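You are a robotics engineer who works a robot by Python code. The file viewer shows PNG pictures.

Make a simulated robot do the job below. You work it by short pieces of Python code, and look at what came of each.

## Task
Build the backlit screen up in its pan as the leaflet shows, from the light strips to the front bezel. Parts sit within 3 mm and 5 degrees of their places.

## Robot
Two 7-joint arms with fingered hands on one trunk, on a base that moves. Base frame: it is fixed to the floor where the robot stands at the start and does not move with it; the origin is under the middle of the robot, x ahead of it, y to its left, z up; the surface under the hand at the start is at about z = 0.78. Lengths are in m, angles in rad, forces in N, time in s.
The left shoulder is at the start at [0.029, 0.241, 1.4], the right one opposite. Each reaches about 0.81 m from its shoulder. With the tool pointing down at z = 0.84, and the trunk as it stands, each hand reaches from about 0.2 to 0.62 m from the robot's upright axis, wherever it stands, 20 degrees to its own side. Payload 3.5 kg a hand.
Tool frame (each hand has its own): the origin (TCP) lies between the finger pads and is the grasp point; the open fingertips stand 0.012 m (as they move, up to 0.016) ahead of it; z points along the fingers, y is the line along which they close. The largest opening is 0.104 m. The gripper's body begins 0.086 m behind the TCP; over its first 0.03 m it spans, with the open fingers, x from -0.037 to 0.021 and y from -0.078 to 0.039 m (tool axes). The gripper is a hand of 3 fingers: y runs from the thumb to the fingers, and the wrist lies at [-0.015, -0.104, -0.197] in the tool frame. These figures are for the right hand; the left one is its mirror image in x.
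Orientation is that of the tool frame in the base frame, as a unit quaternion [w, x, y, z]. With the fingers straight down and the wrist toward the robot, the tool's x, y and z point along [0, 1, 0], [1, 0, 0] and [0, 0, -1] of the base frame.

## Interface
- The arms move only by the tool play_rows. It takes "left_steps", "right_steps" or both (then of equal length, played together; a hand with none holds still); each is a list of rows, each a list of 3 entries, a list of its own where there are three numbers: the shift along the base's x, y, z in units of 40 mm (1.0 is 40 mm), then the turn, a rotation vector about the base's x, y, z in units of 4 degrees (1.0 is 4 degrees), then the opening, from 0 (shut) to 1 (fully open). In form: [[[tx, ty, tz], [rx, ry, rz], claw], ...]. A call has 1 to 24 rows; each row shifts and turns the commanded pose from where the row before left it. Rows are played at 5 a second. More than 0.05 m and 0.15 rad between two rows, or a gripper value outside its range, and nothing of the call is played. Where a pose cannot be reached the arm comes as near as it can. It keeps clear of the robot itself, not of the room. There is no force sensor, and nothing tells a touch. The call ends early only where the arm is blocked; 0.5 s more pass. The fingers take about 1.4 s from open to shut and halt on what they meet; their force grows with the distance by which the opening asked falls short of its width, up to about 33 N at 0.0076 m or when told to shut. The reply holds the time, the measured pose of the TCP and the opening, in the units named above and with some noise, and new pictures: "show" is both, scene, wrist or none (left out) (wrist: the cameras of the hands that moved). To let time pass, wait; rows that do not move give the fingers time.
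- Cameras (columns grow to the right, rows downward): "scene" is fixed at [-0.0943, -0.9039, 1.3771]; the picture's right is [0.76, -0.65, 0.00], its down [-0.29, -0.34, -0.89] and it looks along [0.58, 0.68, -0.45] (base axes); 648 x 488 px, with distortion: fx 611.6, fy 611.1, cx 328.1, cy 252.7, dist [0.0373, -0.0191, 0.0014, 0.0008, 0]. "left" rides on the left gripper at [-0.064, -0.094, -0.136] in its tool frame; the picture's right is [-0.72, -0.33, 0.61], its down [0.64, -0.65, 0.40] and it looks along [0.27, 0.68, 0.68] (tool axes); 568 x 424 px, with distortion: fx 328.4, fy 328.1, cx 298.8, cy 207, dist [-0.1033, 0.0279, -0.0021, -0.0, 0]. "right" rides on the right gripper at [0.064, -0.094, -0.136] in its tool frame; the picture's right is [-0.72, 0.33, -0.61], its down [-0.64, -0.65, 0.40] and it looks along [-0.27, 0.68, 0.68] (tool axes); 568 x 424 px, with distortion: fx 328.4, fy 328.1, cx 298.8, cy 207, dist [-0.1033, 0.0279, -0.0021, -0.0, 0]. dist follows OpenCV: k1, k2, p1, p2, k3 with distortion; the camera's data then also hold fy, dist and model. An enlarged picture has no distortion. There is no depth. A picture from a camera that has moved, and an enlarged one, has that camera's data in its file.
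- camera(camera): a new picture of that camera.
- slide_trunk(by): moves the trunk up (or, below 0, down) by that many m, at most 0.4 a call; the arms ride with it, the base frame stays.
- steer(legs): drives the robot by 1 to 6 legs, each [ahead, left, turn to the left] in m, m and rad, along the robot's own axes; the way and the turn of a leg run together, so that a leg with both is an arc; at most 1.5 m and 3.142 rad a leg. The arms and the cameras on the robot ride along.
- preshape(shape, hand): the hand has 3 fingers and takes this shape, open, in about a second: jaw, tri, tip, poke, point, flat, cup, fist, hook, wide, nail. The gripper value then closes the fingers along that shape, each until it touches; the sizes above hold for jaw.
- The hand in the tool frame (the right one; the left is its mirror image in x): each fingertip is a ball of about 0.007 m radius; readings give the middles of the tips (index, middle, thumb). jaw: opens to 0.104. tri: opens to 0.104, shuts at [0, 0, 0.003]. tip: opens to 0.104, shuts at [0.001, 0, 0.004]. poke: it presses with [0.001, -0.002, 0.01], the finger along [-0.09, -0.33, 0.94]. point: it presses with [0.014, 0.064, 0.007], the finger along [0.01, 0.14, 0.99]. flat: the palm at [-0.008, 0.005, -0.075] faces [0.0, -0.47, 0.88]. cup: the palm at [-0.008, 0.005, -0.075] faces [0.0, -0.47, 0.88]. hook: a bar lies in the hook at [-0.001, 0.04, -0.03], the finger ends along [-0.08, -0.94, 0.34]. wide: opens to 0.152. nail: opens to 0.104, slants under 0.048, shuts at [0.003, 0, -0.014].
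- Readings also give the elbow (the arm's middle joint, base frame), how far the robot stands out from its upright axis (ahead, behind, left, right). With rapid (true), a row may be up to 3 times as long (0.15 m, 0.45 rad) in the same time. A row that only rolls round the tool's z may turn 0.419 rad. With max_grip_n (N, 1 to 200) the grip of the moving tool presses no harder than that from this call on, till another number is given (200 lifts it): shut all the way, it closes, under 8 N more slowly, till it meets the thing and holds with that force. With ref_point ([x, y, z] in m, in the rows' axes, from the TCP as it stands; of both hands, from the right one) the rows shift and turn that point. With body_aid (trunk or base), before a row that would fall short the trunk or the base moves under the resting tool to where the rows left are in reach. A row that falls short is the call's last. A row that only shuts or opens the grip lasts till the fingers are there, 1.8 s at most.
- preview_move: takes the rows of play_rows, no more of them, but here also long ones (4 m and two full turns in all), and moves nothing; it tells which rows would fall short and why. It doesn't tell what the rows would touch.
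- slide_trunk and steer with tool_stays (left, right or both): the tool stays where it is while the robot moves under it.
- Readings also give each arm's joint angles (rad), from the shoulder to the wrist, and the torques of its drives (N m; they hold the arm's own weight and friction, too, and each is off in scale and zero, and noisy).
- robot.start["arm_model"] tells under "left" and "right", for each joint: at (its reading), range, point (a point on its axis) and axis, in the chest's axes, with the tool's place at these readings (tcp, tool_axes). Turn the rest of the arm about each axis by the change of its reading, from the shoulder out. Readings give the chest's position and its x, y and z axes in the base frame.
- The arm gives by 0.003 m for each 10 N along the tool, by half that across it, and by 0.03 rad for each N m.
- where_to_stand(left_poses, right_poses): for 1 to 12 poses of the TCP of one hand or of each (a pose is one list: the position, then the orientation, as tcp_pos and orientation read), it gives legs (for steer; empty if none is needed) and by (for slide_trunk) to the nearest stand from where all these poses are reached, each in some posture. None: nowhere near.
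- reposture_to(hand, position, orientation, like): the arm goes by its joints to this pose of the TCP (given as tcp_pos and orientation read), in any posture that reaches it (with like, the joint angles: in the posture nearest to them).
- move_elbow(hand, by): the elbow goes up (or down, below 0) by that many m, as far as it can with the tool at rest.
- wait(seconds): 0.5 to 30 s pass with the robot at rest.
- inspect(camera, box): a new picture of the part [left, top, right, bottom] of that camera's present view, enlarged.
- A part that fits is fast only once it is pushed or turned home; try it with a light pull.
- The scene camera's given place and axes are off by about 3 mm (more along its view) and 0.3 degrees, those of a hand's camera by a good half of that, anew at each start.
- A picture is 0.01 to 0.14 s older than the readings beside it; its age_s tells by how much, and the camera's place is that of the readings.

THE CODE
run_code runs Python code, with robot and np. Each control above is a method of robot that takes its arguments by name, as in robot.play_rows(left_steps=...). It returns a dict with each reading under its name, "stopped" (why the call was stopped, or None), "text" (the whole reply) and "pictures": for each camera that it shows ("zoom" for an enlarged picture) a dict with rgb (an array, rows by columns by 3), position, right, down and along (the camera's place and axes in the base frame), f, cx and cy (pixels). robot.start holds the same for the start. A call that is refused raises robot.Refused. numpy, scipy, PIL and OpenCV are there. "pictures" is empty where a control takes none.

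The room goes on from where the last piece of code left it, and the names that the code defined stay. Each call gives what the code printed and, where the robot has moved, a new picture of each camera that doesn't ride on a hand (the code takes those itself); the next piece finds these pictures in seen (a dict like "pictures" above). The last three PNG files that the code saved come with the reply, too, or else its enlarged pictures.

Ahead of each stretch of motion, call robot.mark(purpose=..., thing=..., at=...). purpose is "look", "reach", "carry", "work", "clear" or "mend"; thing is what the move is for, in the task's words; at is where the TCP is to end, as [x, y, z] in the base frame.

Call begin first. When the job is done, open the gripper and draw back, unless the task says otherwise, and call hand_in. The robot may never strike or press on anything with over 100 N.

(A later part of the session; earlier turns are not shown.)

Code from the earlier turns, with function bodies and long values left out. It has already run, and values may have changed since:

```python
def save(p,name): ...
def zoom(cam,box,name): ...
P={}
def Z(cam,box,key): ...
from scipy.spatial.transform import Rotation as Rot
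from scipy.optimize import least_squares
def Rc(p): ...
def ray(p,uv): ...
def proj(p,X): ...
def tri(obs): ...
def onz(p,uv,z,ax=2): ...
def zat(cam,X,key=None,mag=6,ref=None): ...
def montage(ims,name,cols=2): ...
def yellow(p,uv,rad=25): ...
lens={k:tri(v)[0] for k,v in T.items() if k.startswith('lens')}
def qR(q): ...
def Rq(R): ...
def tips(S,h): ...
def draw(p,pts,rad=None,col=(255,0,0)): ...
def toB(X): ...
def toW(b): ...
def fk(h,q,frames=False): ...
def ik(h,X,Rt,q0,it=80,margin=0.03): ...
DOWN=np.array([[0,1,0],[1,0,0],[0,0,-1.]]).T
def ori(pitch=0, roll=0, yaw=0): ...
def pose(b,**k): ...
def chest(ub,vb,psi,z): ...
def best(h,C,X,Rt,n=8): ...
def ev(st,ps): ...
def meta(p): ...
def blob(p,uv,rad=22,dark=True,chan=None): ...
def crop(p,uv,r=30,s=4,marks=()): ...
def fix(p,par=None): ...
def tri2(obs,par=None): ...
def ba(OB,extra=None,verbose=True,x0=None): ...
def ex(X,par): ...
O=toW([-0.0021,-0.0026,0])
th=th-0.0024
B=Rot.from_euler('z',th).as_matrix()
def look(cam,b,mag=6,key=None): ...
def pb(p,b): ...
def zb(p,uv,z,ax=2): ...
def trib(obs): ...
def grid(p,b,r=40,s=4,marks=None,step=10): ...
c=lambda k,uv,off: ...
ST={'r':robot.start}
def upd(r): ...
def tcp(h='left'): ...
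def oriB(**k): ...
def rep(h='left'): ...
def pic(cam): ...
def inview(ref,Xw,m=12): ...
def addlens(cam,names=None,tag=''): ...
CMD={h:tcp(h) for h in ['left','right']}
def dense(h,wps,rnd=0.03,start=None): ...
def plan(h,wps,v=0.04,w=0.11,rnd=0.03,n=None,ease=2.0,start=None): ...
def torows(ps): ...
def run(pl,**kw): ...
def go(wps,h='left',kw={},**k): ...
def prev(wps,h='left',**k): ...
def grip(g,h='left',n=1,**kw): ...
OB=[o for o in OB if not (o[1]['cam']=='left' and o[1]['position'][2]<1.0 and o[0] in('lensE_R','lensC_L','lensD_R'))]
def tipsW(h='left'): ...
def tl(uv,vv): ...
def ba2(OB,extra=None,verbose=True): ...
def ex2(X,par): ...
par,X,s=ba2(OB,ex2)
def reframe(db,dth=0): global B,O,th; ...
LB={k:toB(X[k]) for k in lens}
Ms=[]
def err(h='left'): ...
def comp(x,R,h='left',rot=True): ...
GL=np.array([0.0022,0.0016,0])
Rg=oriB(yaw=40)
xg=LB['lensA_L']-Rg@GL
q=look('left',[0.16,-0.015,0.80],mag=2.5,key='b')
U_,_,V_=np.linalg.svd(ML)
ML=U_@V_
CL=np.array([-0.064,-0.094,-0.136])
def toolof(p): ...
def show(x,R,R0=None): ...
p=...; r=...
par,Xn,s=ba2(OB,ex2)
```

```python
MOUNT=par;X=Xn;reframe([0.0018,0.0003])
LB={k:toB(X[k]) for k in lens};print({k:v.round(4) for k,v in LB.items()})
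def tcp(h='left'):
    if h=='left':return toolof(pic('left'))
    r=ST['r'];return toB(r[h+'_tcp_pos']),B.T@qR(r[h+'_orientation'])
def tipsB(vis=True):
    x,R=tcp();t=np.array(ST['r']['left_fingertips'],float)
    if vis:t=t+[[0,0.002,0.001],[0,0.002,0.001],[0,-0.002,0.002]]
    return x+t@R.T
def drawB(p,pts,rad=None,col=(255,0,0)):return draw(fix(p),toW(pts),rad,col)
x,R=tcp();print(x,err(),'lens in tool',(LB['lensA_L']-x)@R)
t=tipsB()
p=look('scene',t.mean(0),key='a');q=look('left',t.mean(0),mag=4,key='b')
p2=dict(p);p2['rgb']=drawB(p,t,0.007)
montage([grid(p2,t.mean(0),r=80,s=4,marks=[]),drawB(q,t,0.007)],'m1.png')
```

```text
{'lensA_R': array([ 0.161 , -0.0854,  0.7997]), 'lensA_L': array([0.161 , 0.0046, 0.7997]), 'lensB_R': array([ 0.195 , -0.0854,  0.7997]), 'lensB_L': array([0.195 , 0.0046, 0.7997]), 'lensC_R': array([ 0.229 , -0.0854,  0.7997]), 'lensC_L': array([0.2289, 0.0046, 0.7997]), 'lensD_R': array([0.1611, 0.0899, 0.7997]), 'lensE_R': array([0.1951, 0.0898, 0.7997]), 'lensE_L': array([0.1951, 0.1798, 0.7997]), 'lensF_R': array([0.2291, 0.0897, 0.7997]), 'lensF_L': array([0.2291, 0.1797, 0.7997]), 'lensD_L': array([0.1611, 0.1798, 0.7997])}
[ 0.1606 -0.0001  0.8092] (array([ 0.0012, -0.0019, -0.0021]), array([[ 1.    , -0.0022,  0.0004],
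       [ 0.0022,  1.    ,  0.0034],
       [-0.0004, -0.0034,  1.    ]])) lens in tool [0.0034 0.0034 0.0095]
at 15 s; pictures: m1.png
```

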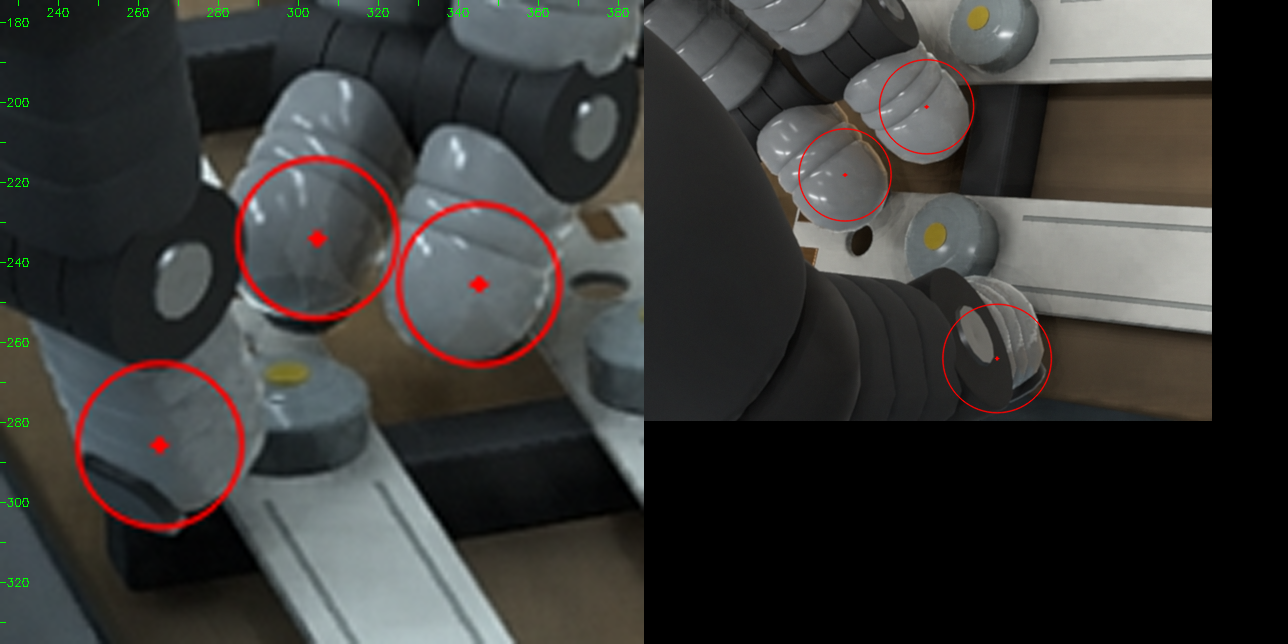

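```python
xg=LB['lensA_L']-Rg@GL;xg[2]=0.806
r=go([comp(xg,Rg)],n=2);print(xg)
r=grip(0.0,max_grip_n=6);print(r['left_fingertips'])
def dots(cam,bs,z=None):
    out=[]
    for b in bs:
        p=look(cam,b);pr=pb(p,b);d=(toW(b)-p['position'])@p['along'];uv=yellow(p,pr,int(0.008*p['f']/d))
        out.append(None if uv is None else (p,uv))
    return out
def locate(bs):
    S_=dots('scene',bs);L_=dots('left',bs);res=[]
    for b,s_,l_ in zip(bs,S_,L_):
        if s_ and l_:
            x,e=trib([s_,l_]);res.append(x);print('both',x,e.round(2),'d',((x-b)*1000).round(2))
        elif s_ or l_:
            x=zb(*(s_ or l_),b[2]);res.append(x);print('scene' if s_ else 'left',x,'d',((x-b)*1000).round(2))
        else:res.append(None);print('unseen')
    return res
locate([LB['lensA_L'],LB['lensA_R']])
p=look('scene',[0.16,0.004,0.80],key='a');q=look('left',[0.16,0.0,0.80],mag=4,key='b')
montage([grid(p,[0.16,0.004,0.80],r=80,s=4,marks=[]),q],'m1.png')
```

```text
left rows 2 t 16.1 at [0.1591 0.0012 0.8053] err mm [-0.89 -2.67 -2.74] deg [-0.43  0.2   0.1 ] w 0.0198 q [-0.18  0.22  0.39  1.68 -0.23 -1.14  0.96]
[0.1612 0.0019 0.806 ]
left rows 1 t 17.6 at [0.159  0.0012 0.8083] err mm [-1.06 -2.62  0.23] deg [-0.44  0.05  0.15] w 0.0034 q [-0.18  0.22  0.39  1.68 -0.23 -1.14  0.96]
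[[-0.0066, 0.0075, 0.0038], [0.0114, 0.0083, 0.0045], [0.0, -0.0062, 0.0027]]
unseen
both [ 0.1649 -0.0847  0.7996] [0.8 0.8] d [ 3.87  0.67 -0.14]
at 18 s; pictures: scene, m1.png
```

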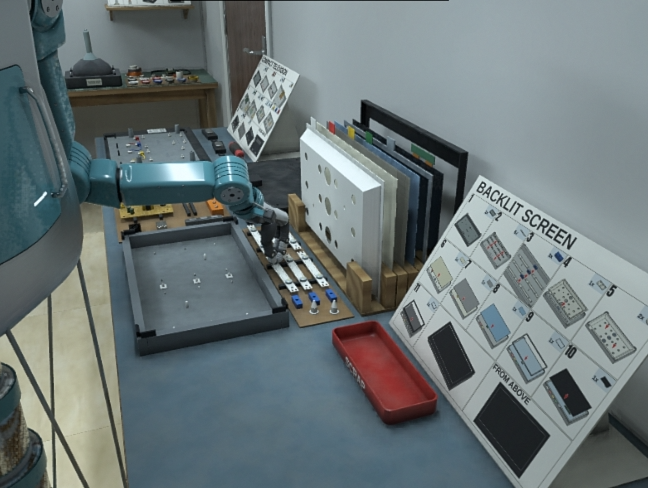

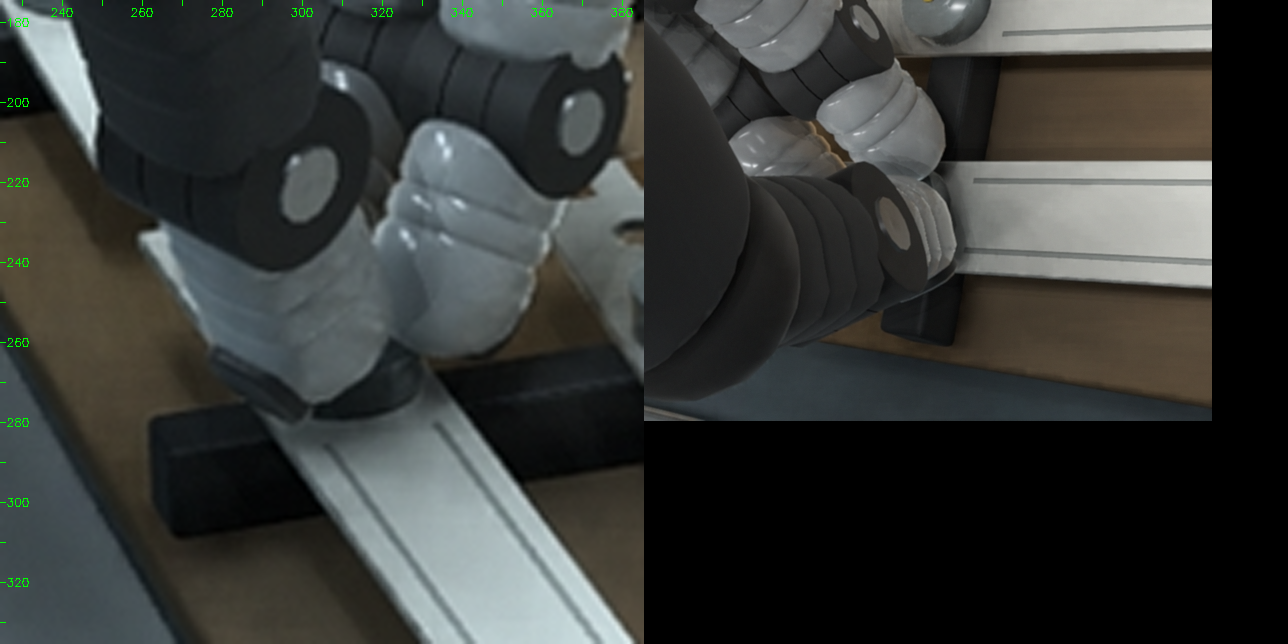

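```python
def pnp(obs,sr=0.002,st=0.003):
    # obs: (pic,uv,Xworld); returns correction (dt world, drot world about the camera)
    q=[fix(o[0]) for o in obs];c=np.array(q[0]['position']);d=np.array([ray(a,o[1])[1] for a,o in zip(q,obs)]);Xs=np.array([o[2] for o in obs])
    def f(x):
        dd=Rot.from_rotvec(x[3:]).apply(d);return np.r_[(np.cross(Xs-c-x[:3],dd)/0.0001).ravel(),x[:3]/st,x[3:]/sr]
    s=least_squares(f,np.zeros(6),loss='soft_l1',f_scale=2,x_scale=1e-3)
    res=np.linalg.norm(s.fun[:-6].reshape(-1,3),axis=1)*0.1
    x,R=toolof(obs[0][0]);dR=Rot.from_rotvec(s.x[3:]@B).as_matrix();cb=toB(c)
    return cb+s.x[:3]@B+dR@(x-cb),dR@R,res,s.x
print(ST['r']['text'])
vs={}
for o in OB:
    if o[1]['cam']=='left' and o[0].startswith('lens'):vs.setdefault(tuple(o[1]['position']),[]).append((o[1],o[2],X[o[0]]))
for k,v in vs.items():
    x,R,res,c=pnp(v);print(len(v),res.round(2),(c*1000).round(2));show(x,R);show(*toolof(v[0][0]))
names=['lensB_R','lensC_R','lensB_L','lensC_L']
d=dots('left',[LB[k] for k in names]);v=[(a[0],a[1],X[k]) for a,k in zip(d,names) if a]
x,R,res,c=pnp(v);print('now',len(v),res.round(2),(c*1000).round(2));show(x,R);show(*toolof(v[0][0]));show(*CMD['left'])
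```

```text
time: 17.6
left_tcp_pos: [0.5587, 0.0213, 0.8075]
left_orientation: [0.0, 0.577, 0.817, -0.002]
left_grip_width: 0.0034
left_shape: jaw
left_fingertips: [[-0.0066, 0.0075, 0.0038], [0.0114, 0.0083, 0.0045], [0.0, -0.0062, 0.0027]]
left_joint angles: [-0.175, 0.222, 0.386, 1.679, -0.227, -1.14, 0.962]
left_joint torques: [2.45, 4.57, 1.64, 3.92, -0.32, 0.22, 0.04]
left_elbow: [0.209, 0.125, 1.038]
right_tcp_pos: [-0.0935, -0.4874, 0.918]
right_orientation: [0.0, 0.977, 0.214, 0.002]
right_grip_width: 0.1034
right_shape: jaw
right_fingertips: [[0.0061, 0.0577, 0.0034], [-0.0102, 0.059, 0.0044], [0.0003, -0.0595, 0.0024]]
right_joint angles: [-0.623, 0.25, 0.147, 2.445, 0.045, -1.176, 0.417]
right_joint torques: [-0.8, 2.5, 1.16, 5.39, -0.08, 0.48, 0.02]
right_elbow: [-0.3499, -0.2024, 1.0852]
left joints allow a turn about the tool's z of: [1.222, -2.443]
trunk travel left (down, up): [-0.424, 0.33]
robot x, y, heading: [-0.0292, -0.0834, -0.848]
stands out: [0.347, 0.24, 0.564, 0.378]
chest position: [-0.0182, -0.0969, 1.3298]
chest axes: [[0.6592, -0.7503, -0.0494], [0.7512, 0.66, 0.0001], [0.0325, -0.0372, 0.9988]]
12 [0.02 0.05 0.   0.03 0.02 0.02 0.03 0.08 0.01 0.06 0.05 0.02] [ 0.77 -1.19 -0.87 -1.19 -0.22 -0.05]
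[-0.0667  0.0779  1.1381] [-0.06 -0.05 20.5 ]
[-0.0679  0.0789  1.139 ] [ 0.   -0.03 20.5 ]
6 [0.03 0.01 0.03 0.03 0.02 0.02] [-0.38  0.02  0.4   0.03 -0.37 -1.18]
[ 0.1578 -0.0405  0.8389] [-0.26  0.29  0.13]
[ 0.158  -0.0403  0.8385] [-0.27  0.31  0.2 ]
4 [0.03 0.02 0.01 0.03] [-0.14  0.29  0.32 -0.62  0.05  0.72]
[0.1612 0.0031 0.8281] [-0.28  0.19  0.27]
[0.1615 0.0029 0.8278] [-0.24  0.2   0.23]
6 [0.05 0.02 0.02 0.02 0.01 0.02] [-0.1   0.22 -0.04  0.19 -0.21 -1.6 ]
[0.1608 0.     0.8092] [-0.19  0.06 40.09]
[ 0.1608 -0.0002  0.8092] [-0.2   0.07 40.18]
now 4 [0.01 0.01 0.02 0.02] [ 1.63 -0.8  -0.86  0.18 -0.32 -0.53]
[0.1609 0.0011 0.8075] [-0.22  0.09 39.99]
[0.159  0.0012 0.8083] [-0.23  0.11 40.02]
[0.16   0.0038 0.8081] [ 0.18 -0.09 39.87]
at 18 s; pictures: 311_zoom.png, 313_zoom.png, 315_zoom.png
```

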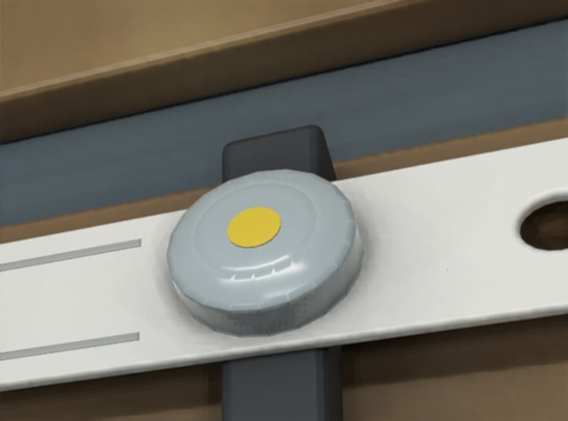

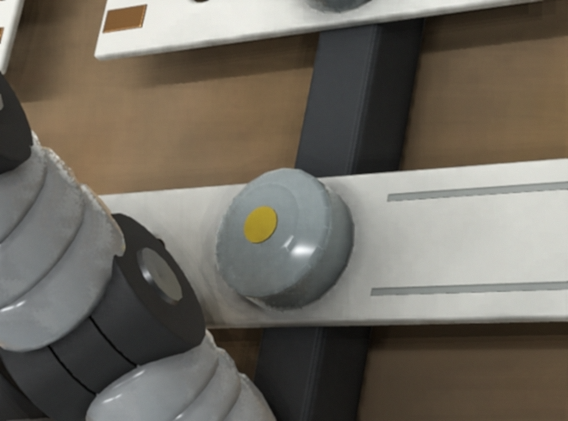

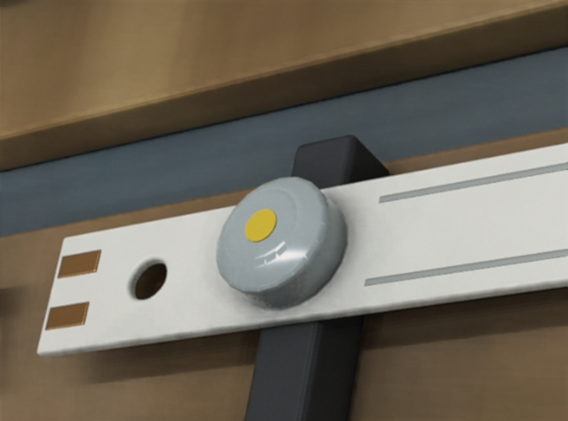

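```python
LM={k:LB[k].copy() for k in LB if not k.startswith('lensA')}
def selfloc(names=None,verbose=True):
    ref=pic('left');v=[]
    for k in (names or LM):
        Xw=toW(LM[k])
        if not inview(ref,Xw):continue
        p=zat('left',Xw,ref=ref);pr=proj(fix(p),Xw);d=(Xw-p['position'])@p['along']
        uv=yellow(p,pr,int(0.007*p['f']/d))
        if uv is not None:v.append((p,uv,Xw))
    if len(v)<2:print('too few landmarks',len(v));return toolof(ref)
    x,R,res,c=pnp(v)
    if res.max()>0.25 and len(v)>3:
        v=[a for a,e in zip(v,res) if e<max(0.25,np.sort(res)[2])+1e-9];x,R,res,c=pnp(v)
    LOC.update(key=tuple(ref['position']),c=c,x=x,R=R)
    if verbose:print('loc',len(v),res.round(2),x,np.degrees(Rot.from_matrix(R@DOWN.T).as_rotvec()).round(2),'vs cmd',((x-CMD['left'][0])*1000).round(2))
    return x,R
LOC={}
_fix=fix
def fix(p,par=None):
    q=_fix(p,par)
    if p.get('cam')=='left' and par is None and not FIXRAW[0]:
        c=CORR.get(tuple(p['position']))
        if c is not None:
            dR=Rot.from_rotvec(c[3:]).as_matrix();q['position']=q['position']+c[:3]
            for a in ['right','down','along']:q[a]=dR@q[a]
    return q
FIXRAW=[False];CORR={}
_selfloc=selfloc
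def selfloc(names=None,verbose=True):
    FIXRAW[0]=True
    try:LOC.clear();o=_selfloc(names,verbose)
    finally:FIXRAW[0]=False
    if LOC:CORR[LOC['key']]=LOC['c']
    return o
robot.mark(purpose='carry',thing='first light strip',at=[float(a) for a in toW([-0.065,-0.047,0.80])])
x,R=CMD['left'];r=go([(x+[0,0,0.008],R)],n=2)
x,R=selfloc();locate([LB['lensA_R']+[0.003,0,0.004]]);print(r['left_fingertips'])
p=look('scene',[0.16,-0.04,0.80],key='a');q=look('left',[0.16,-0.02,0.80],mag=2,key='b')
montage([p,q],'m1.png')
```

```text
left rows 2 t 18.5 at [0.1603 0.0016 0.8142] err mm [ 0.3  -2.27 -1.92] deg [-0.4   0.1   0.16] w 0.0002 q [-0.18  0.22  0.39  1.7  -0.22 -1.16  0.95]
loc 4 [0.   0.01 0.01 0.01] [0.161  0.002  0.8147] [-0.17  0.15 40.03] vs cmd [ 0.93 -1.86 -1.4 ]
both [ 0.1655 -0.0846  0.7999] [0.01 0.01] d [ 1.5   0.73 -3.79]
[[-0.0066, 0.0075, 0.0038], [0.0107, 0.0063, 0.0041], [-0.0002, -0.0041, 0.0026]]
at 18 s; pictures: scene, m1.png
```

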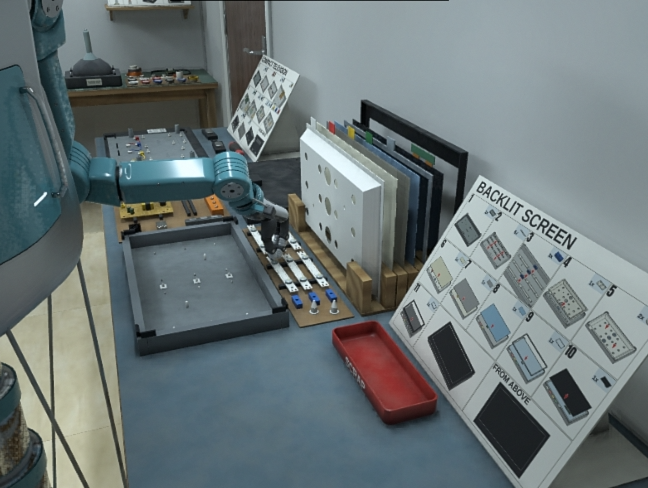

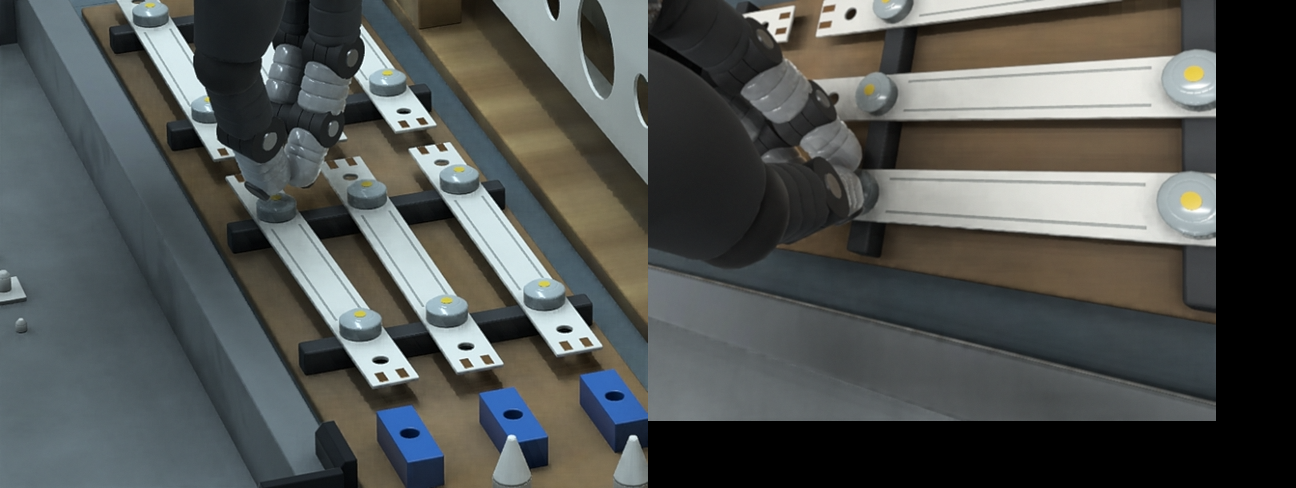

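```python
OFF=[np.array([0.0009,-0.0019,-0.0014]),Rot.from_rotvec(np.radians([-0.4,0.15,0.16])).as_matrix()]
def setoff(x,R):
    OFF[0]=x-CMD['left'][0];OFF[1]=R@CMD['left'][1].T
def C_(x,R,g=None):return (np.array(x,float)-OFF[0],OFF[1].T@R,g)
Rg=oriB(yaw=2.2)
robot.mark(purpose='mend',thing='first light strip',at=[float(a) for a in toW([0.163,-0.028,0.7995])])
r=go([C_([0.163,0.0,0.821],oriB(yaw=30),0.1),C_([0.163,-0.028,0.816],Rg,0.17)],rnd=0.01)
x,R=selfloc();print(r['left_fingertips'])
A=locate([[0.162,0.005,0.7997],[0.1655,-0.0846,0.7997]])
t=x+np.array(r['left_fingertips'])@R.T
p=look('scene',t.mean(0),key='a');q=look('left',t.mean(0),mag=4,key='b')
p2=dict(p);p2['rgb']=drawB(p,t,0.007)
montage([grid(p2,t.mean(0),r=80,s=4,marks=[]),drawB(q,t,0.007)],'m1.png')
```

```text
left rows 9 t 20.7 at [ 0.1626 -0.0273  0.8163] err mm [ 0.52 -1.16 -1.09] deg [-0.01  0.12  0.24] w 0.0174 q [-0.35  0.5   0.25  1.72  0.24 -0.85  0.52]
loc 5 [0.01 0.01 0.03 0.01 0.02] [ 0.1621 -0.0276  0.8163] [ 0.35 -0.03  2.25] vs cmd [ 0.03 -1.49 -1.13]
[[-0.0057, 0.0157, 0.0043], [0.0104, 0.0148, 0.0041], [0.0006, -0.0163, 0.0036]]
scene [0.1632 0.0056 0.7997] d [1.22 0.61 0.  ]
both [ 0.1655 -0.0846  0.7999] [0.01 0.01] d [-0.04 -0.01  0.21]
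at 21 s; pictures: scene, m1.png
```

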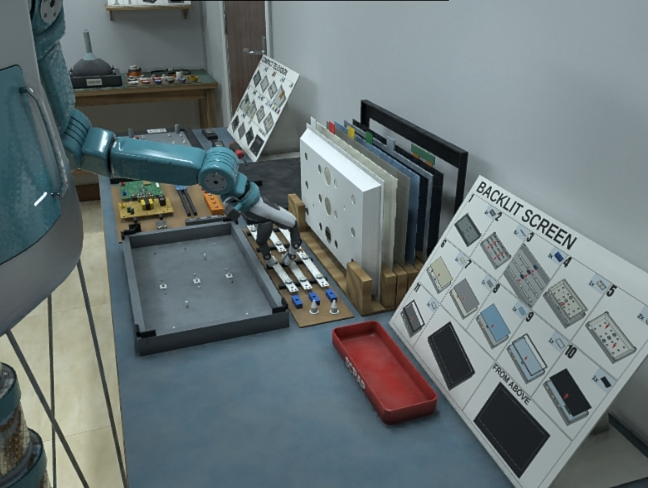

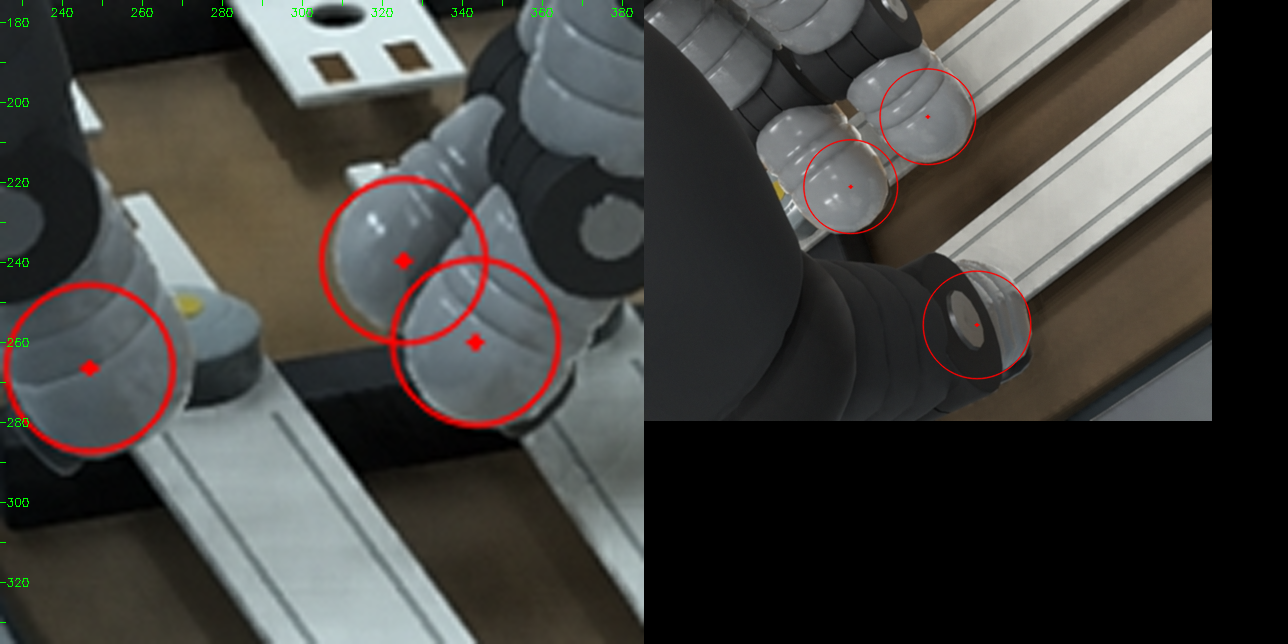

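```python
setoff(x,R);Rg=oriB(yaw=1.5)
r=go([C_([0.1637,-0.028,0.812],Rg),C_([0.1637,-0.028,0.7995],Rg)],n=3,rnd=0.002)
x,R=selfloc();A=locate([[0.1632,0.0056,0.7997],[0.1655,-0.0846,0.7997]])
t=x+np.array(r['left_fingertips'])@R.T
p=look('scene',t.mean(0),key='a');q=look('left',t.mean(0),mag=4,key='b')
montage([grid(p,t.mean(0),r=110,s=3,marks=[]),q],'m1.png')
```

```text
left rows 3 t 21.8 at [ 0.1639 -0.0284  0.8007] err mm [ 0.24 -1.87  0.03] deg [-0.07  0.25  0.19] w 0.0171 q [-0.33  0.49  0.23  1.66  0.25 -0.79  0.5 ]
loc 5 [0.25 0.17 0.03 0.05 0.03] [ 0.1632 -0.0278  0.7998] [0.03 0.04 1.39] vs cmd [-0.52 -1.32 -0.79]
scene [0.1625 0.0056 0.7997] d [-0.67  0.04  0.  ]
both [ 0.1654 -0.0845  0.7998] [0.1 0.1] d [-0.08  0.1   0.08]
at 22 s; pictures: scene, m1.png
```

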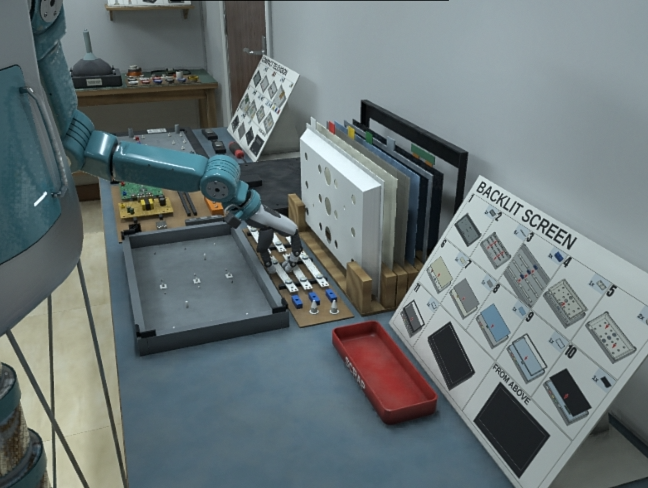

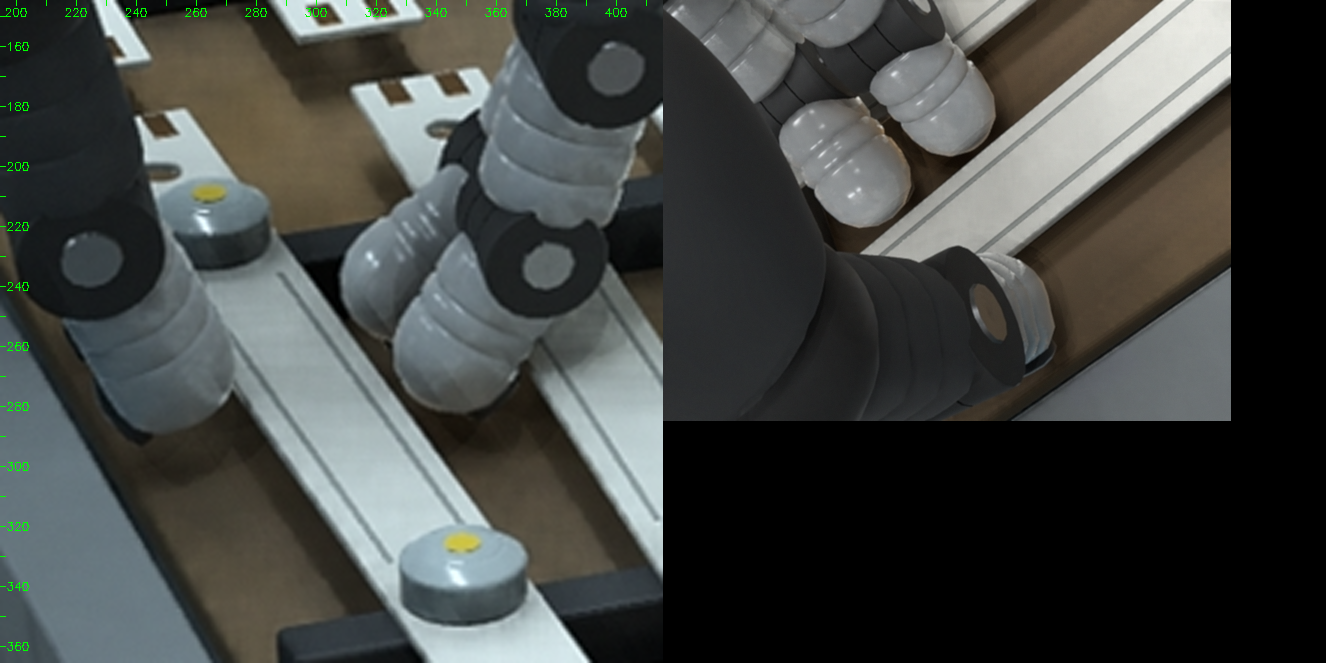

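```python
r=grip(0.0,max_grip_n=6);print(r['left_fingertips'])
x,R=selfloc();A=locate([[0.1632,0.0056,0.7997],[0.1655,-0.0846,0.7997]])
p=look('scene',t.mean(0),key='a');q=look('left',t.mean(0),mag=4,key='b')
montage([grid(p,t.mean(0),r=110,s=3,marks=[]),q],'m1.png')
```

```text
left rows 1 t 22.9 at [ 0.1642 -0.0284  0.802 ] err mm [ 0.48 -1.94  1.35] deg [0.05 0.08 0.16] w 0.0119 q [-0.33  0.49  0.23  1.66  0.25 -0.79  0.5 ]
[[-0.0048, 0.0111, 0.0033], [0.0106, 0.0122, 0.0039], [0.0002, -0.0116, 0.0027]]
loc 4 [0.02 0.01 0.03 0.03] [ 0.1636 -0.0281  0.801 ] [ 0.01 -0.05  1.46] vs cmd [-0.06 -1.64  0.41]
scene [0.1635 0.0053 0.7997] d [ 0.26 -0.26  0.  ]
both [ 0.1657 -0.0848  0.7999] [0.05 0.05] d [ 0.15 -0.24  0.17]
at 23 s; pictures: scene, m1.png
```

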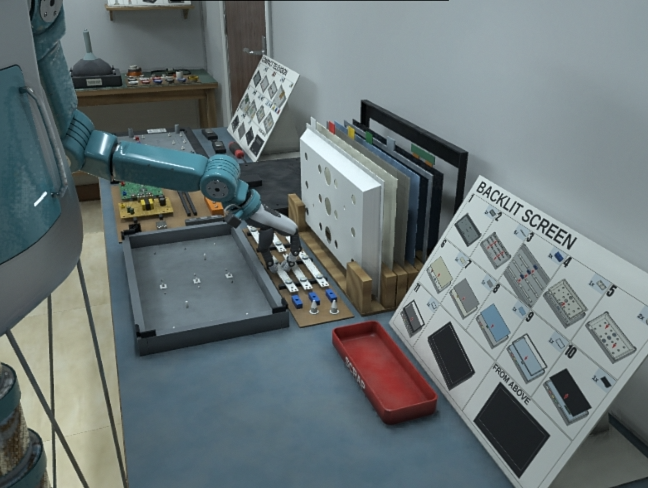

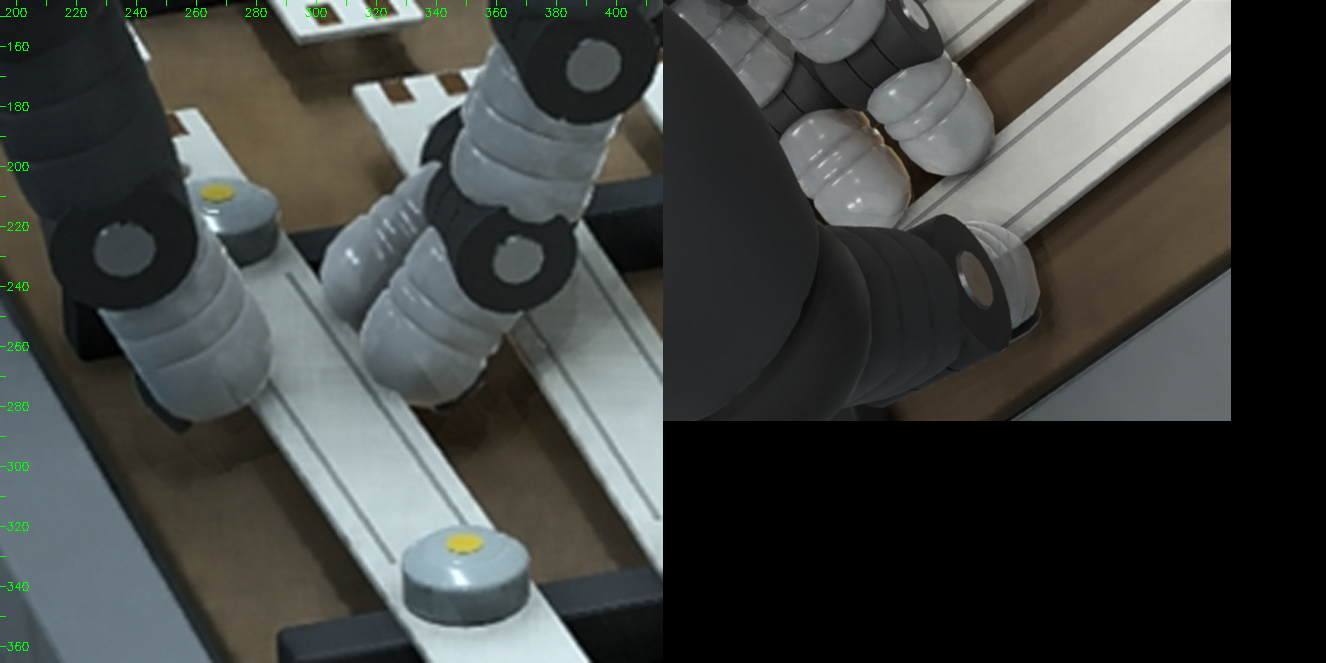

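```python
r=grip(0.165)
OFF[0]=np.array([-0.0003,-0.0014,-0.0009])
r=go([C_([0.1638,-0.028,0.7957],Rg)],n=2)
x,R=selfloc(['lensC_L','lensC_R','lensE_R','lensF_R','lensF_L','lensE_L','lensD_L']);print(r['left_fingertips'])
r=grip(0.0,max_grip_n=6);print(r['left_fingertips'])
x,R=selfloc();A=locate([[0.1632,0.0056,0.7997],[0.1655,-0.0846,0.7997],LB['lensB_R'],LB['lensB_L']])
p=look('scene',t.mean(0),key='a');q=look('left',t.mean(0),mag=4,key='b')
montage([grid(p,t.mean(0),r=110,s=3,marks=[]),q],'m1.png')
```

```text
left rows 1 t 23.7 at [ 0.1624 -0.0272  0.7997] err mm [-1.24 -0.74 -0.96] deg [-0.01  0.17  0.25] w 0.0148 q [-0.33  0.49  0.23  1.65  0.25 -0.79  0.5 ]
left rows 2 t 24.4 at [ 0.1633 -0.0276  0.7963] err mm [-0.77 -1.   -0.31] deg [0.   0.04 0.22] w 0.0155 q [-0.32  0.49  0.22  1.64  0.24 -0.78  0.5 ]
loc 3 [0.01 0.03 0.02] [ 0.1643 -0.0281  0.796 ] [ 0.04 -0.08  1.46] vs cmd [ 0.18 -1.54 -0.62]
[[-0.0058, 0.0139, 0.0038], [0.0108, 0.0154, 0.0042], [0.0004, -0.0164, 0.003]]
left rows 1 t 25.1 at [ 0.163  -0.0276  0.796 ] err mm [-1.06 -1.04 -0.64] deg [-0.02  0.11  0.25] w 0.0132 q [-0.32  0.49  0.22  1.64  0.24 -0.78  0.5 ]
[[-0.0058, 0.0121, 0.0041], [0.0105, 0.0126, 0.0036], [0.0004, -0.0164, 0.003]]
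loc 3 [0.02 0.   0.02] [ 0.1642 -0.028   0.7955] [ 0.03 -0.02  1.49] vs cmd [ 0.07 -1.4  -1.09]
scene [0.1629 0.0051 0.7997] d [-0.31 -0.46  0.  ]
both [ 0.1648 -0.0848  0.7996] [0.31 0.31] d [-0.7  -0.25 -0.11]
both [ 0.1992 -0.0859  0.7997] [0. 0.] d [ 4.22 -0.52 -0.07]
unseen
at 25 s; pictures: scene, m1.png
```

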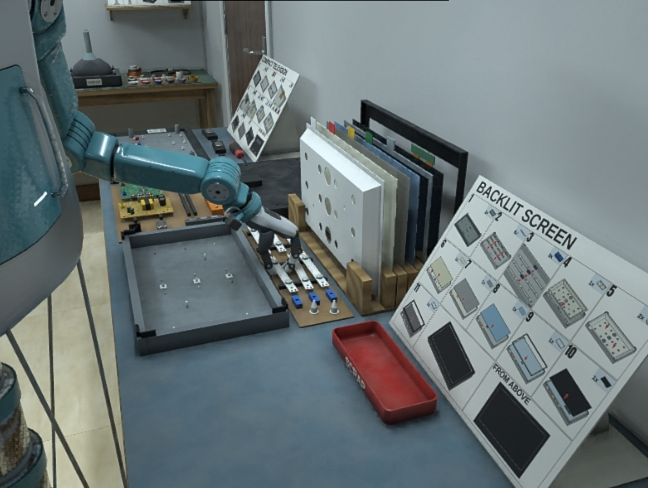

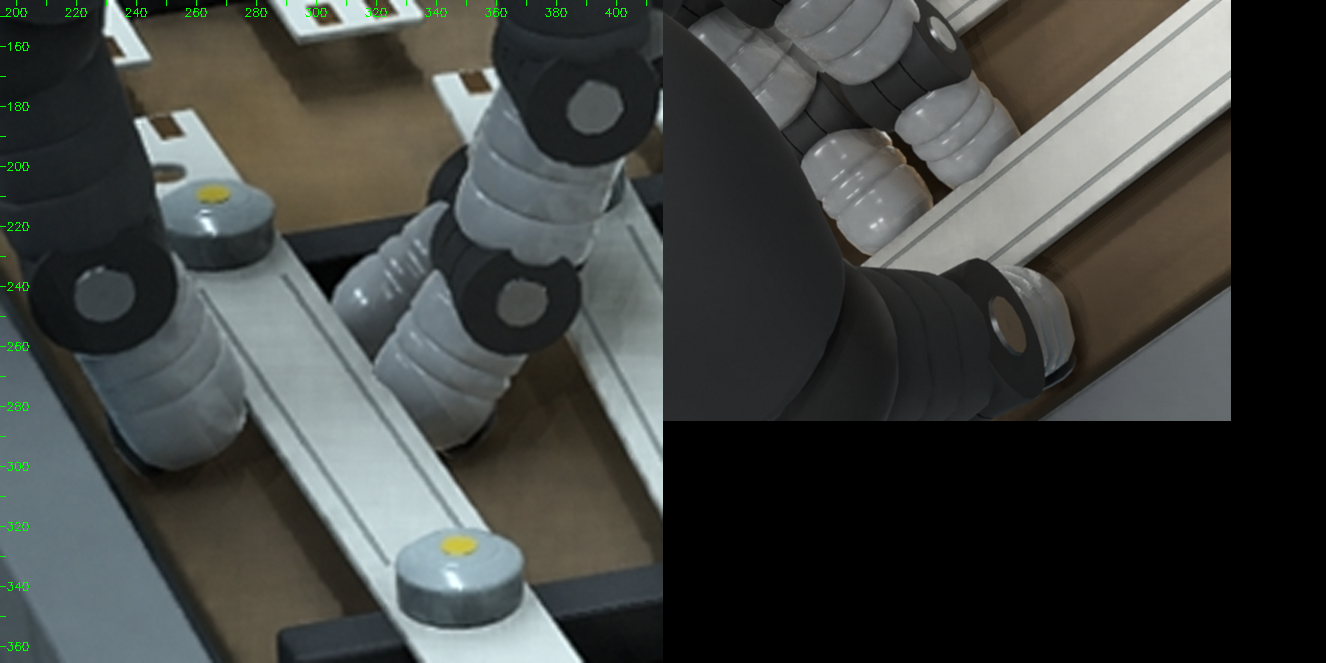

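```python
robot.mark(purpose='carry',thing='first light strip',at=[float(a) for a in toW([-0.065,-0.080,0.80])])
del LM['lensB_R'],LM['lensB_L']
r=go([C_([0.1642,-0.028,0.836],Rg)],n=4)
x,R=selfloc();dz=x[2]-0.7955;print(r['left_fingertips'])
A=locate([[0.1629,0.0051,0.7997+dz],[0.1648,-0.0848,0.7997+dz],[0.1992,-0.0859,0.7997],[0.204,0.004,0.7997]])
p=look('scene',[0.16,-0.04,0.83],key='a');q=look('left',[0.16,-0.05,0.83],mag=2,key='b')
montage([p,q],'m1.png')
```

```text
left rows 4 t 26.3 at [ 0.1655 -0.029   0.8337] err mm [ 0.99 -2.36 -3.2 ] deg [-0.05  0.18  0.2 ] w 0.0097 q [-0.37  0.54  0.26  1.78  0.28 -0.89  0.54]
loc 5 [0.01 0.02 0.03 0.03 0.02] [ 0.1652 -0.0288  0.8351] [0.01 0.05 1.48] vs cmd [ 0.68 -2.22 -1.82]
[[-0.0062, 0.0058, 0.003], [0.0117, 0.0099, 0.0033], [0.0, -0.0071, 0.001]]
scene [0.1716 0.0091 0.8393] d [8.7  4.03 0.  ]
left [ 0.17   -0.0883  0.8393] d [ 5.18 -3.52  0.  ]
both [ 0.1993 -0.086   0.7998] [0.01 0.01] d [ 0.11 -0.09  0.1 ]
scene [0.2053 0.0039 0.7997] d [ 1.34 -0.06  0.  ]
at 26 s; pictures: scene, m1.png
```

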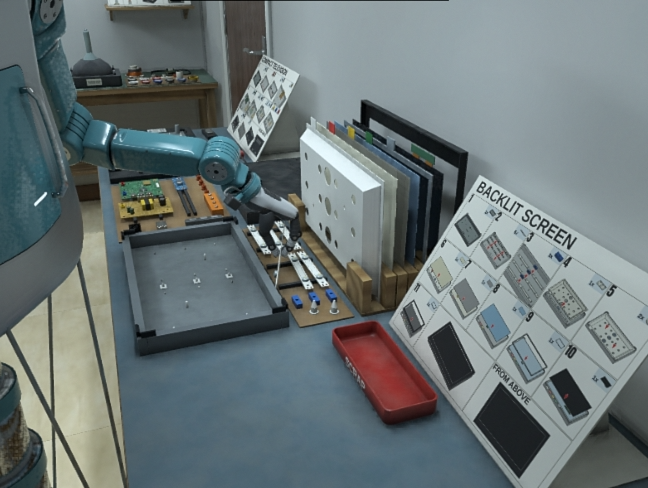

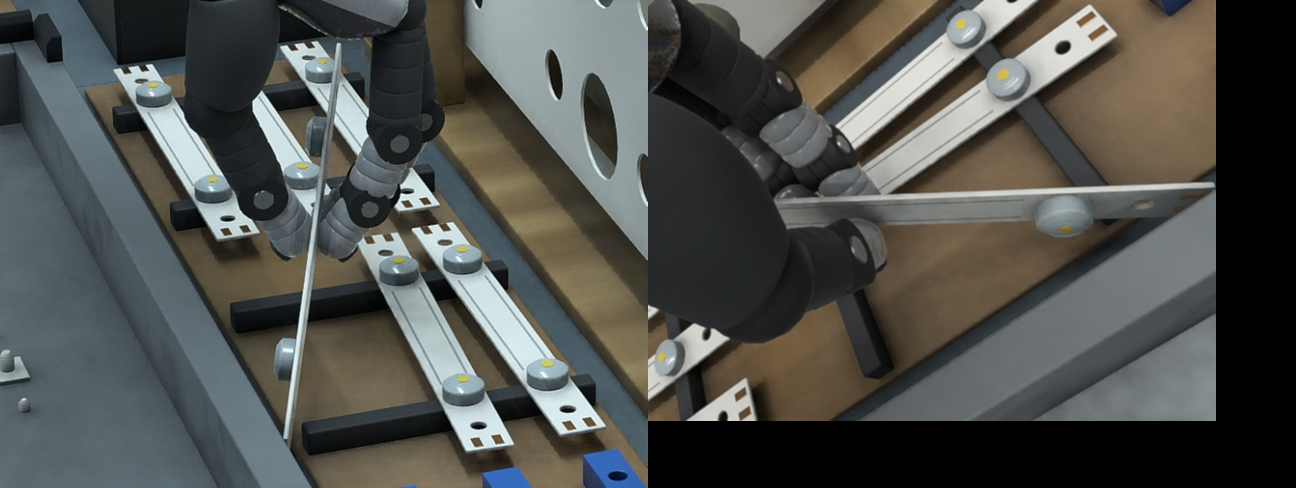

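```python
print(ST['r']['left_joint torques'])
pa=look('scene',[0.16,-0.04,0.83],key='a');pl_=pic('left');P['l']=pl_
q=look('left',[0.15,-0.085,0.825],mag=4,key='b');q2=look('left',[0.17,0.03,0.84],mag=4,key='c')
montage([grid(pa,(325,100),r=75,s=3,marks=[]),grid(pa,(290,390),r=75,s=3,marks=[]),grid(pa,(320,235),r=75,s=3,marks=[]),q,q2,pl_],'m1.png',3)
```

```text
[1.83, 7.4, 3.69, 3.7, -0.15, 0.47, 0.06]
at 26 s; pictures: m1.png
```

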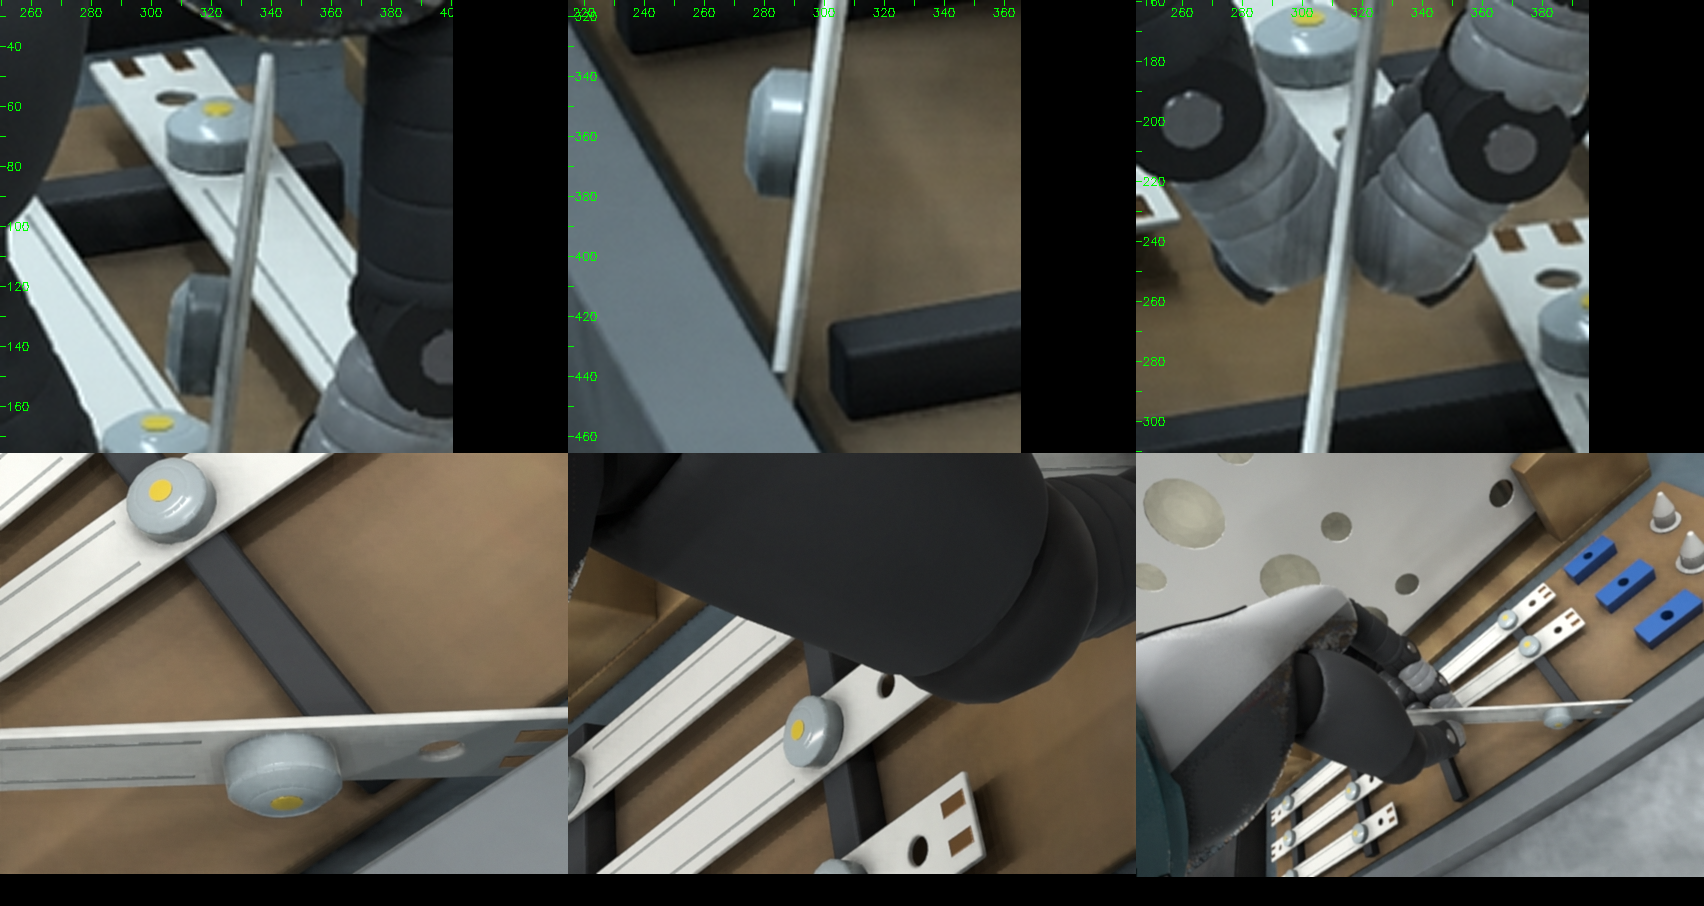

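```python
c1=trib([('a',(285.5,438)),('l',(496,248.5))]);d1=trib([('a',(274,362)),('b',(287,349))]);print(c1,d1)
def rayB(p,uv):
    o,d=ray(fix(P[p] if isinstance(p,str) else p),uv);return toB(o),d@B
def fitpts(obs,x0,R0,prior=None):
    rs=[rayB(p,uv) for p,uv,m in obs];M=np.array([m for p,uv,m in obs],float);Os=np.array([r[0] for r in rs]);Ds=np.array([r[1] for r in rs])
    def f(z):
        R=Rot.from_rotvec(z[3:]).as_matrix()@R0;o=(np.cross(M@R.T+x0+z[:3]-Os,Ds)/0.0002).ravel()
        return np.r_[o,z/np.array(prior if prior is not None else [1]*6)]
    s=least_squares(f,np.zeros(6),x_scale=1e-3);print('fit res mm',(np.linalg.norm(s.fun[:-6].reshape(-1,3),axis=1)*0.2).round(2))
    return x0+s.x[:3],Rot.from_rotvec(s.x[3:]).as_matrix()@R0
# strip frame: x across (+u when flat), y along, z up, origin mid of top face
obs=[('a',(285.5,438),(0.008,-0.08,-0.0006)),('l',(496,248.5),(0.008,-0.08,-0.0006)),('a',(274,362),(0,-0.045,0.0068)),('b',(287,349),(0,-0.045,0.0068)),('a',(338,44),(0.008,0.08,-0.0006)),('b',(442,749-453),(0,-0.065,0))]
xs,Rs=fitpts(obs,np.array([0.16,-0.04,0.83]),Rot.from_euler('y',-90,degrees=True).as_matrix())
print(xs,Rs);x,R=LOC['x'],LOC['R']
print('in tool',(xs-x)@R,R.T@Rs)
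for m in [(0.008,-0.08,0),(-0.008,-0.08,0),(-0.008,0.08,0),(0.008,0.08,0)]:print(m,xs+Rs@np.array(m))
print('tips in strip',(x+np.array(ST['r']['left_fingertips'])@R.T-xs)@Rs)
```

```text
(array([ 0.1321, -0.1089,  0.8022]), array([0.4527, 0.4527])) (array([ 0.1389, -0.075 ,  0.8116]), array([0.3875, 0.3875]))
fit res mm [0.78 0.49 0.66 0.33 0.14 0.34]
[ 0.1616 -0.0413  0.833 ] [[-0.1509  0.3634 -0.9193]
 [-0.4522  0.8016  0.3911]
 [ 0.8791  0.4747  0.0433]]
in tool [-0.0124 -0.0039  0.0021] [[-0.448   0.7921  0.4147]
 [-0.1633  0.3835 -0.909 ]
 [-0.879  -0.4749 -0.0425]]
(0.008, -0.08, 0) [ 0.1313 -0.1091  0.802 ]
(-0.008, -0.08, 0) [ 0.1338 -0.1018  0.788 ]
(-0.008, 0.08, 0) [0.1919 0.0264 0.8639]
(0.008, 0.08, 0) [0.1895 0.0192 0.878 ]
tips in strip [[-0.0051  0.0082 -0.0063]
 [-0.0141  0.0238 -0.0026]
 [-0.004   0.0091  0.0081]]
at 26 s; pictures: none, as the robot has not moved
```

```python
TS=((xs-x)@R,R.T@Rs)
def handpts(tp):
    tp=np.array(tp,float);i,m,t=tp
    return [('thumb',t,.0075),('thDIP',t+[0,-0.012,-0.014],.0095),('thMCP',t*[0,0.75,0]+[0,-0.021,-0.05],.013),('idx',i,.007),('iDIP',i+[-0.003,0.011,-0.011],.008),('iPIP',i*[1,0.8,1]+[-0.006,0.021,-0.035],.009),('mid',m,.007),('mDIP',m+[0.001,0.011,-0.011],.008),('mPIP',m*[1,0.8,1]+[0.001,0.021,-0.035],.009),('knuck',np.array([-0.018,0.028,-0.09]),.012),('cam',CL,.025),('wrist',np.array([0.015,-0.104,-0.197]),.05)]
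for lean in [25,32]:
    Rt=Rot.from_euler('y',-(90-lean),degrees=True).as_matrix();Rh=Rt@TS[1].T
    edge=np.array([0.156,-0.04,0.798]);xt=edge+Rt@[0.008,0,0];xh=xt-Rh@TS[0]
    print('lean',lean,xh,Rh[:,2],Rh[:,1])
    for n,c,rad in handpts(ST['r']['left_fingertips']):
        w=xh+Rh@c;print('  ',n,w,'bottom',round(w[2]-rad,4))
prev([C_(xh+[0,0,0.02],Rh),C_(xh,Rh)])
```

```text
lean 25 [ 0.156  -0.0277  0.8021] [-0.3329 -0.4749 -0.8146] [ 0.7548  0.3835 -0.5321]
   thumb [ 0.1503 -0.0309  0.805 ] bottom 0.7975
   thDIP [ 0.1459 -0.0288  0.8228] bottom 0.8133
   thMCP [ 0.1528 -0.014   0.8568] bottom 0.8438
   idx [ 0.1629 -0.0318  0.798 ] bottom 0.791
   iDIP [ 0.1766 -0.0247  0.8018] bottom 0.7938
   iPIP [ 0.1929 -0.0123  0.8173] bottom 0.8083
   mid [ 0.1558 -0.0162  0.7914] bottom 0.7844
   mDIP [ 0.1672 -0.0059  0.7943] bottom 0.7863
   mPIP [0.1812 0.0085 0.8096] bottom 0.8006
   knuck [0.2173 0.0115 0.8646] bottom 0.8526
   cam [ 0.1665 -0.0498  0.9776] bottom 0.9526
   wrist [0.1346 0.0379 1.0144] bottom 0.9644
lean 32 [ 0.1565 -0.0277  0.802 ] [-0.4297 -0.4749 -0.768 ] [ 0.6844  0.3835 -0.6201]
   thumb [ 0.1512 -0.0309  0.8057] bottom 0.7982
   thDIP [ 0.149  -0.0288  0.8239] bottom 0.8144
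   thMCP [ 0.16   -0.014   0.8567] bottom 0.8437
   idx [ 0.1628 -0.0318  0.7971] bottom 0.7901
   iDIP [ 0.1769 -0.0247  0.7992] bottom 0.7912
   iPIP [ 0.195  -0.0123  0.8127] bottom 0.8037
   mid [ 0.155  -0.0162  0.7915] bottom 0.7845
   mDIP [ 0.1666 -0.0059  0.7929] bottom 0.7849
   mPIP [0.1824 0.0085 0.8064] bottom 0.7974
   knuck [0.2249 0.0115 0.8567] bottom 0.8447
   cam [ 0.1883 -0.0498  0.975 ] bottom 0.95
   wrist [0.1612 0.0379 1.0154] bottom 0.9654
11 every row is in reach
left fingertips at the last pose, as now bent (base frame): [[0.55, -0.012, 0.797], [0.549, 0.005, 0.792], [0.54, -0.007, 0.805]]
at 26 s; pictures: scene
```

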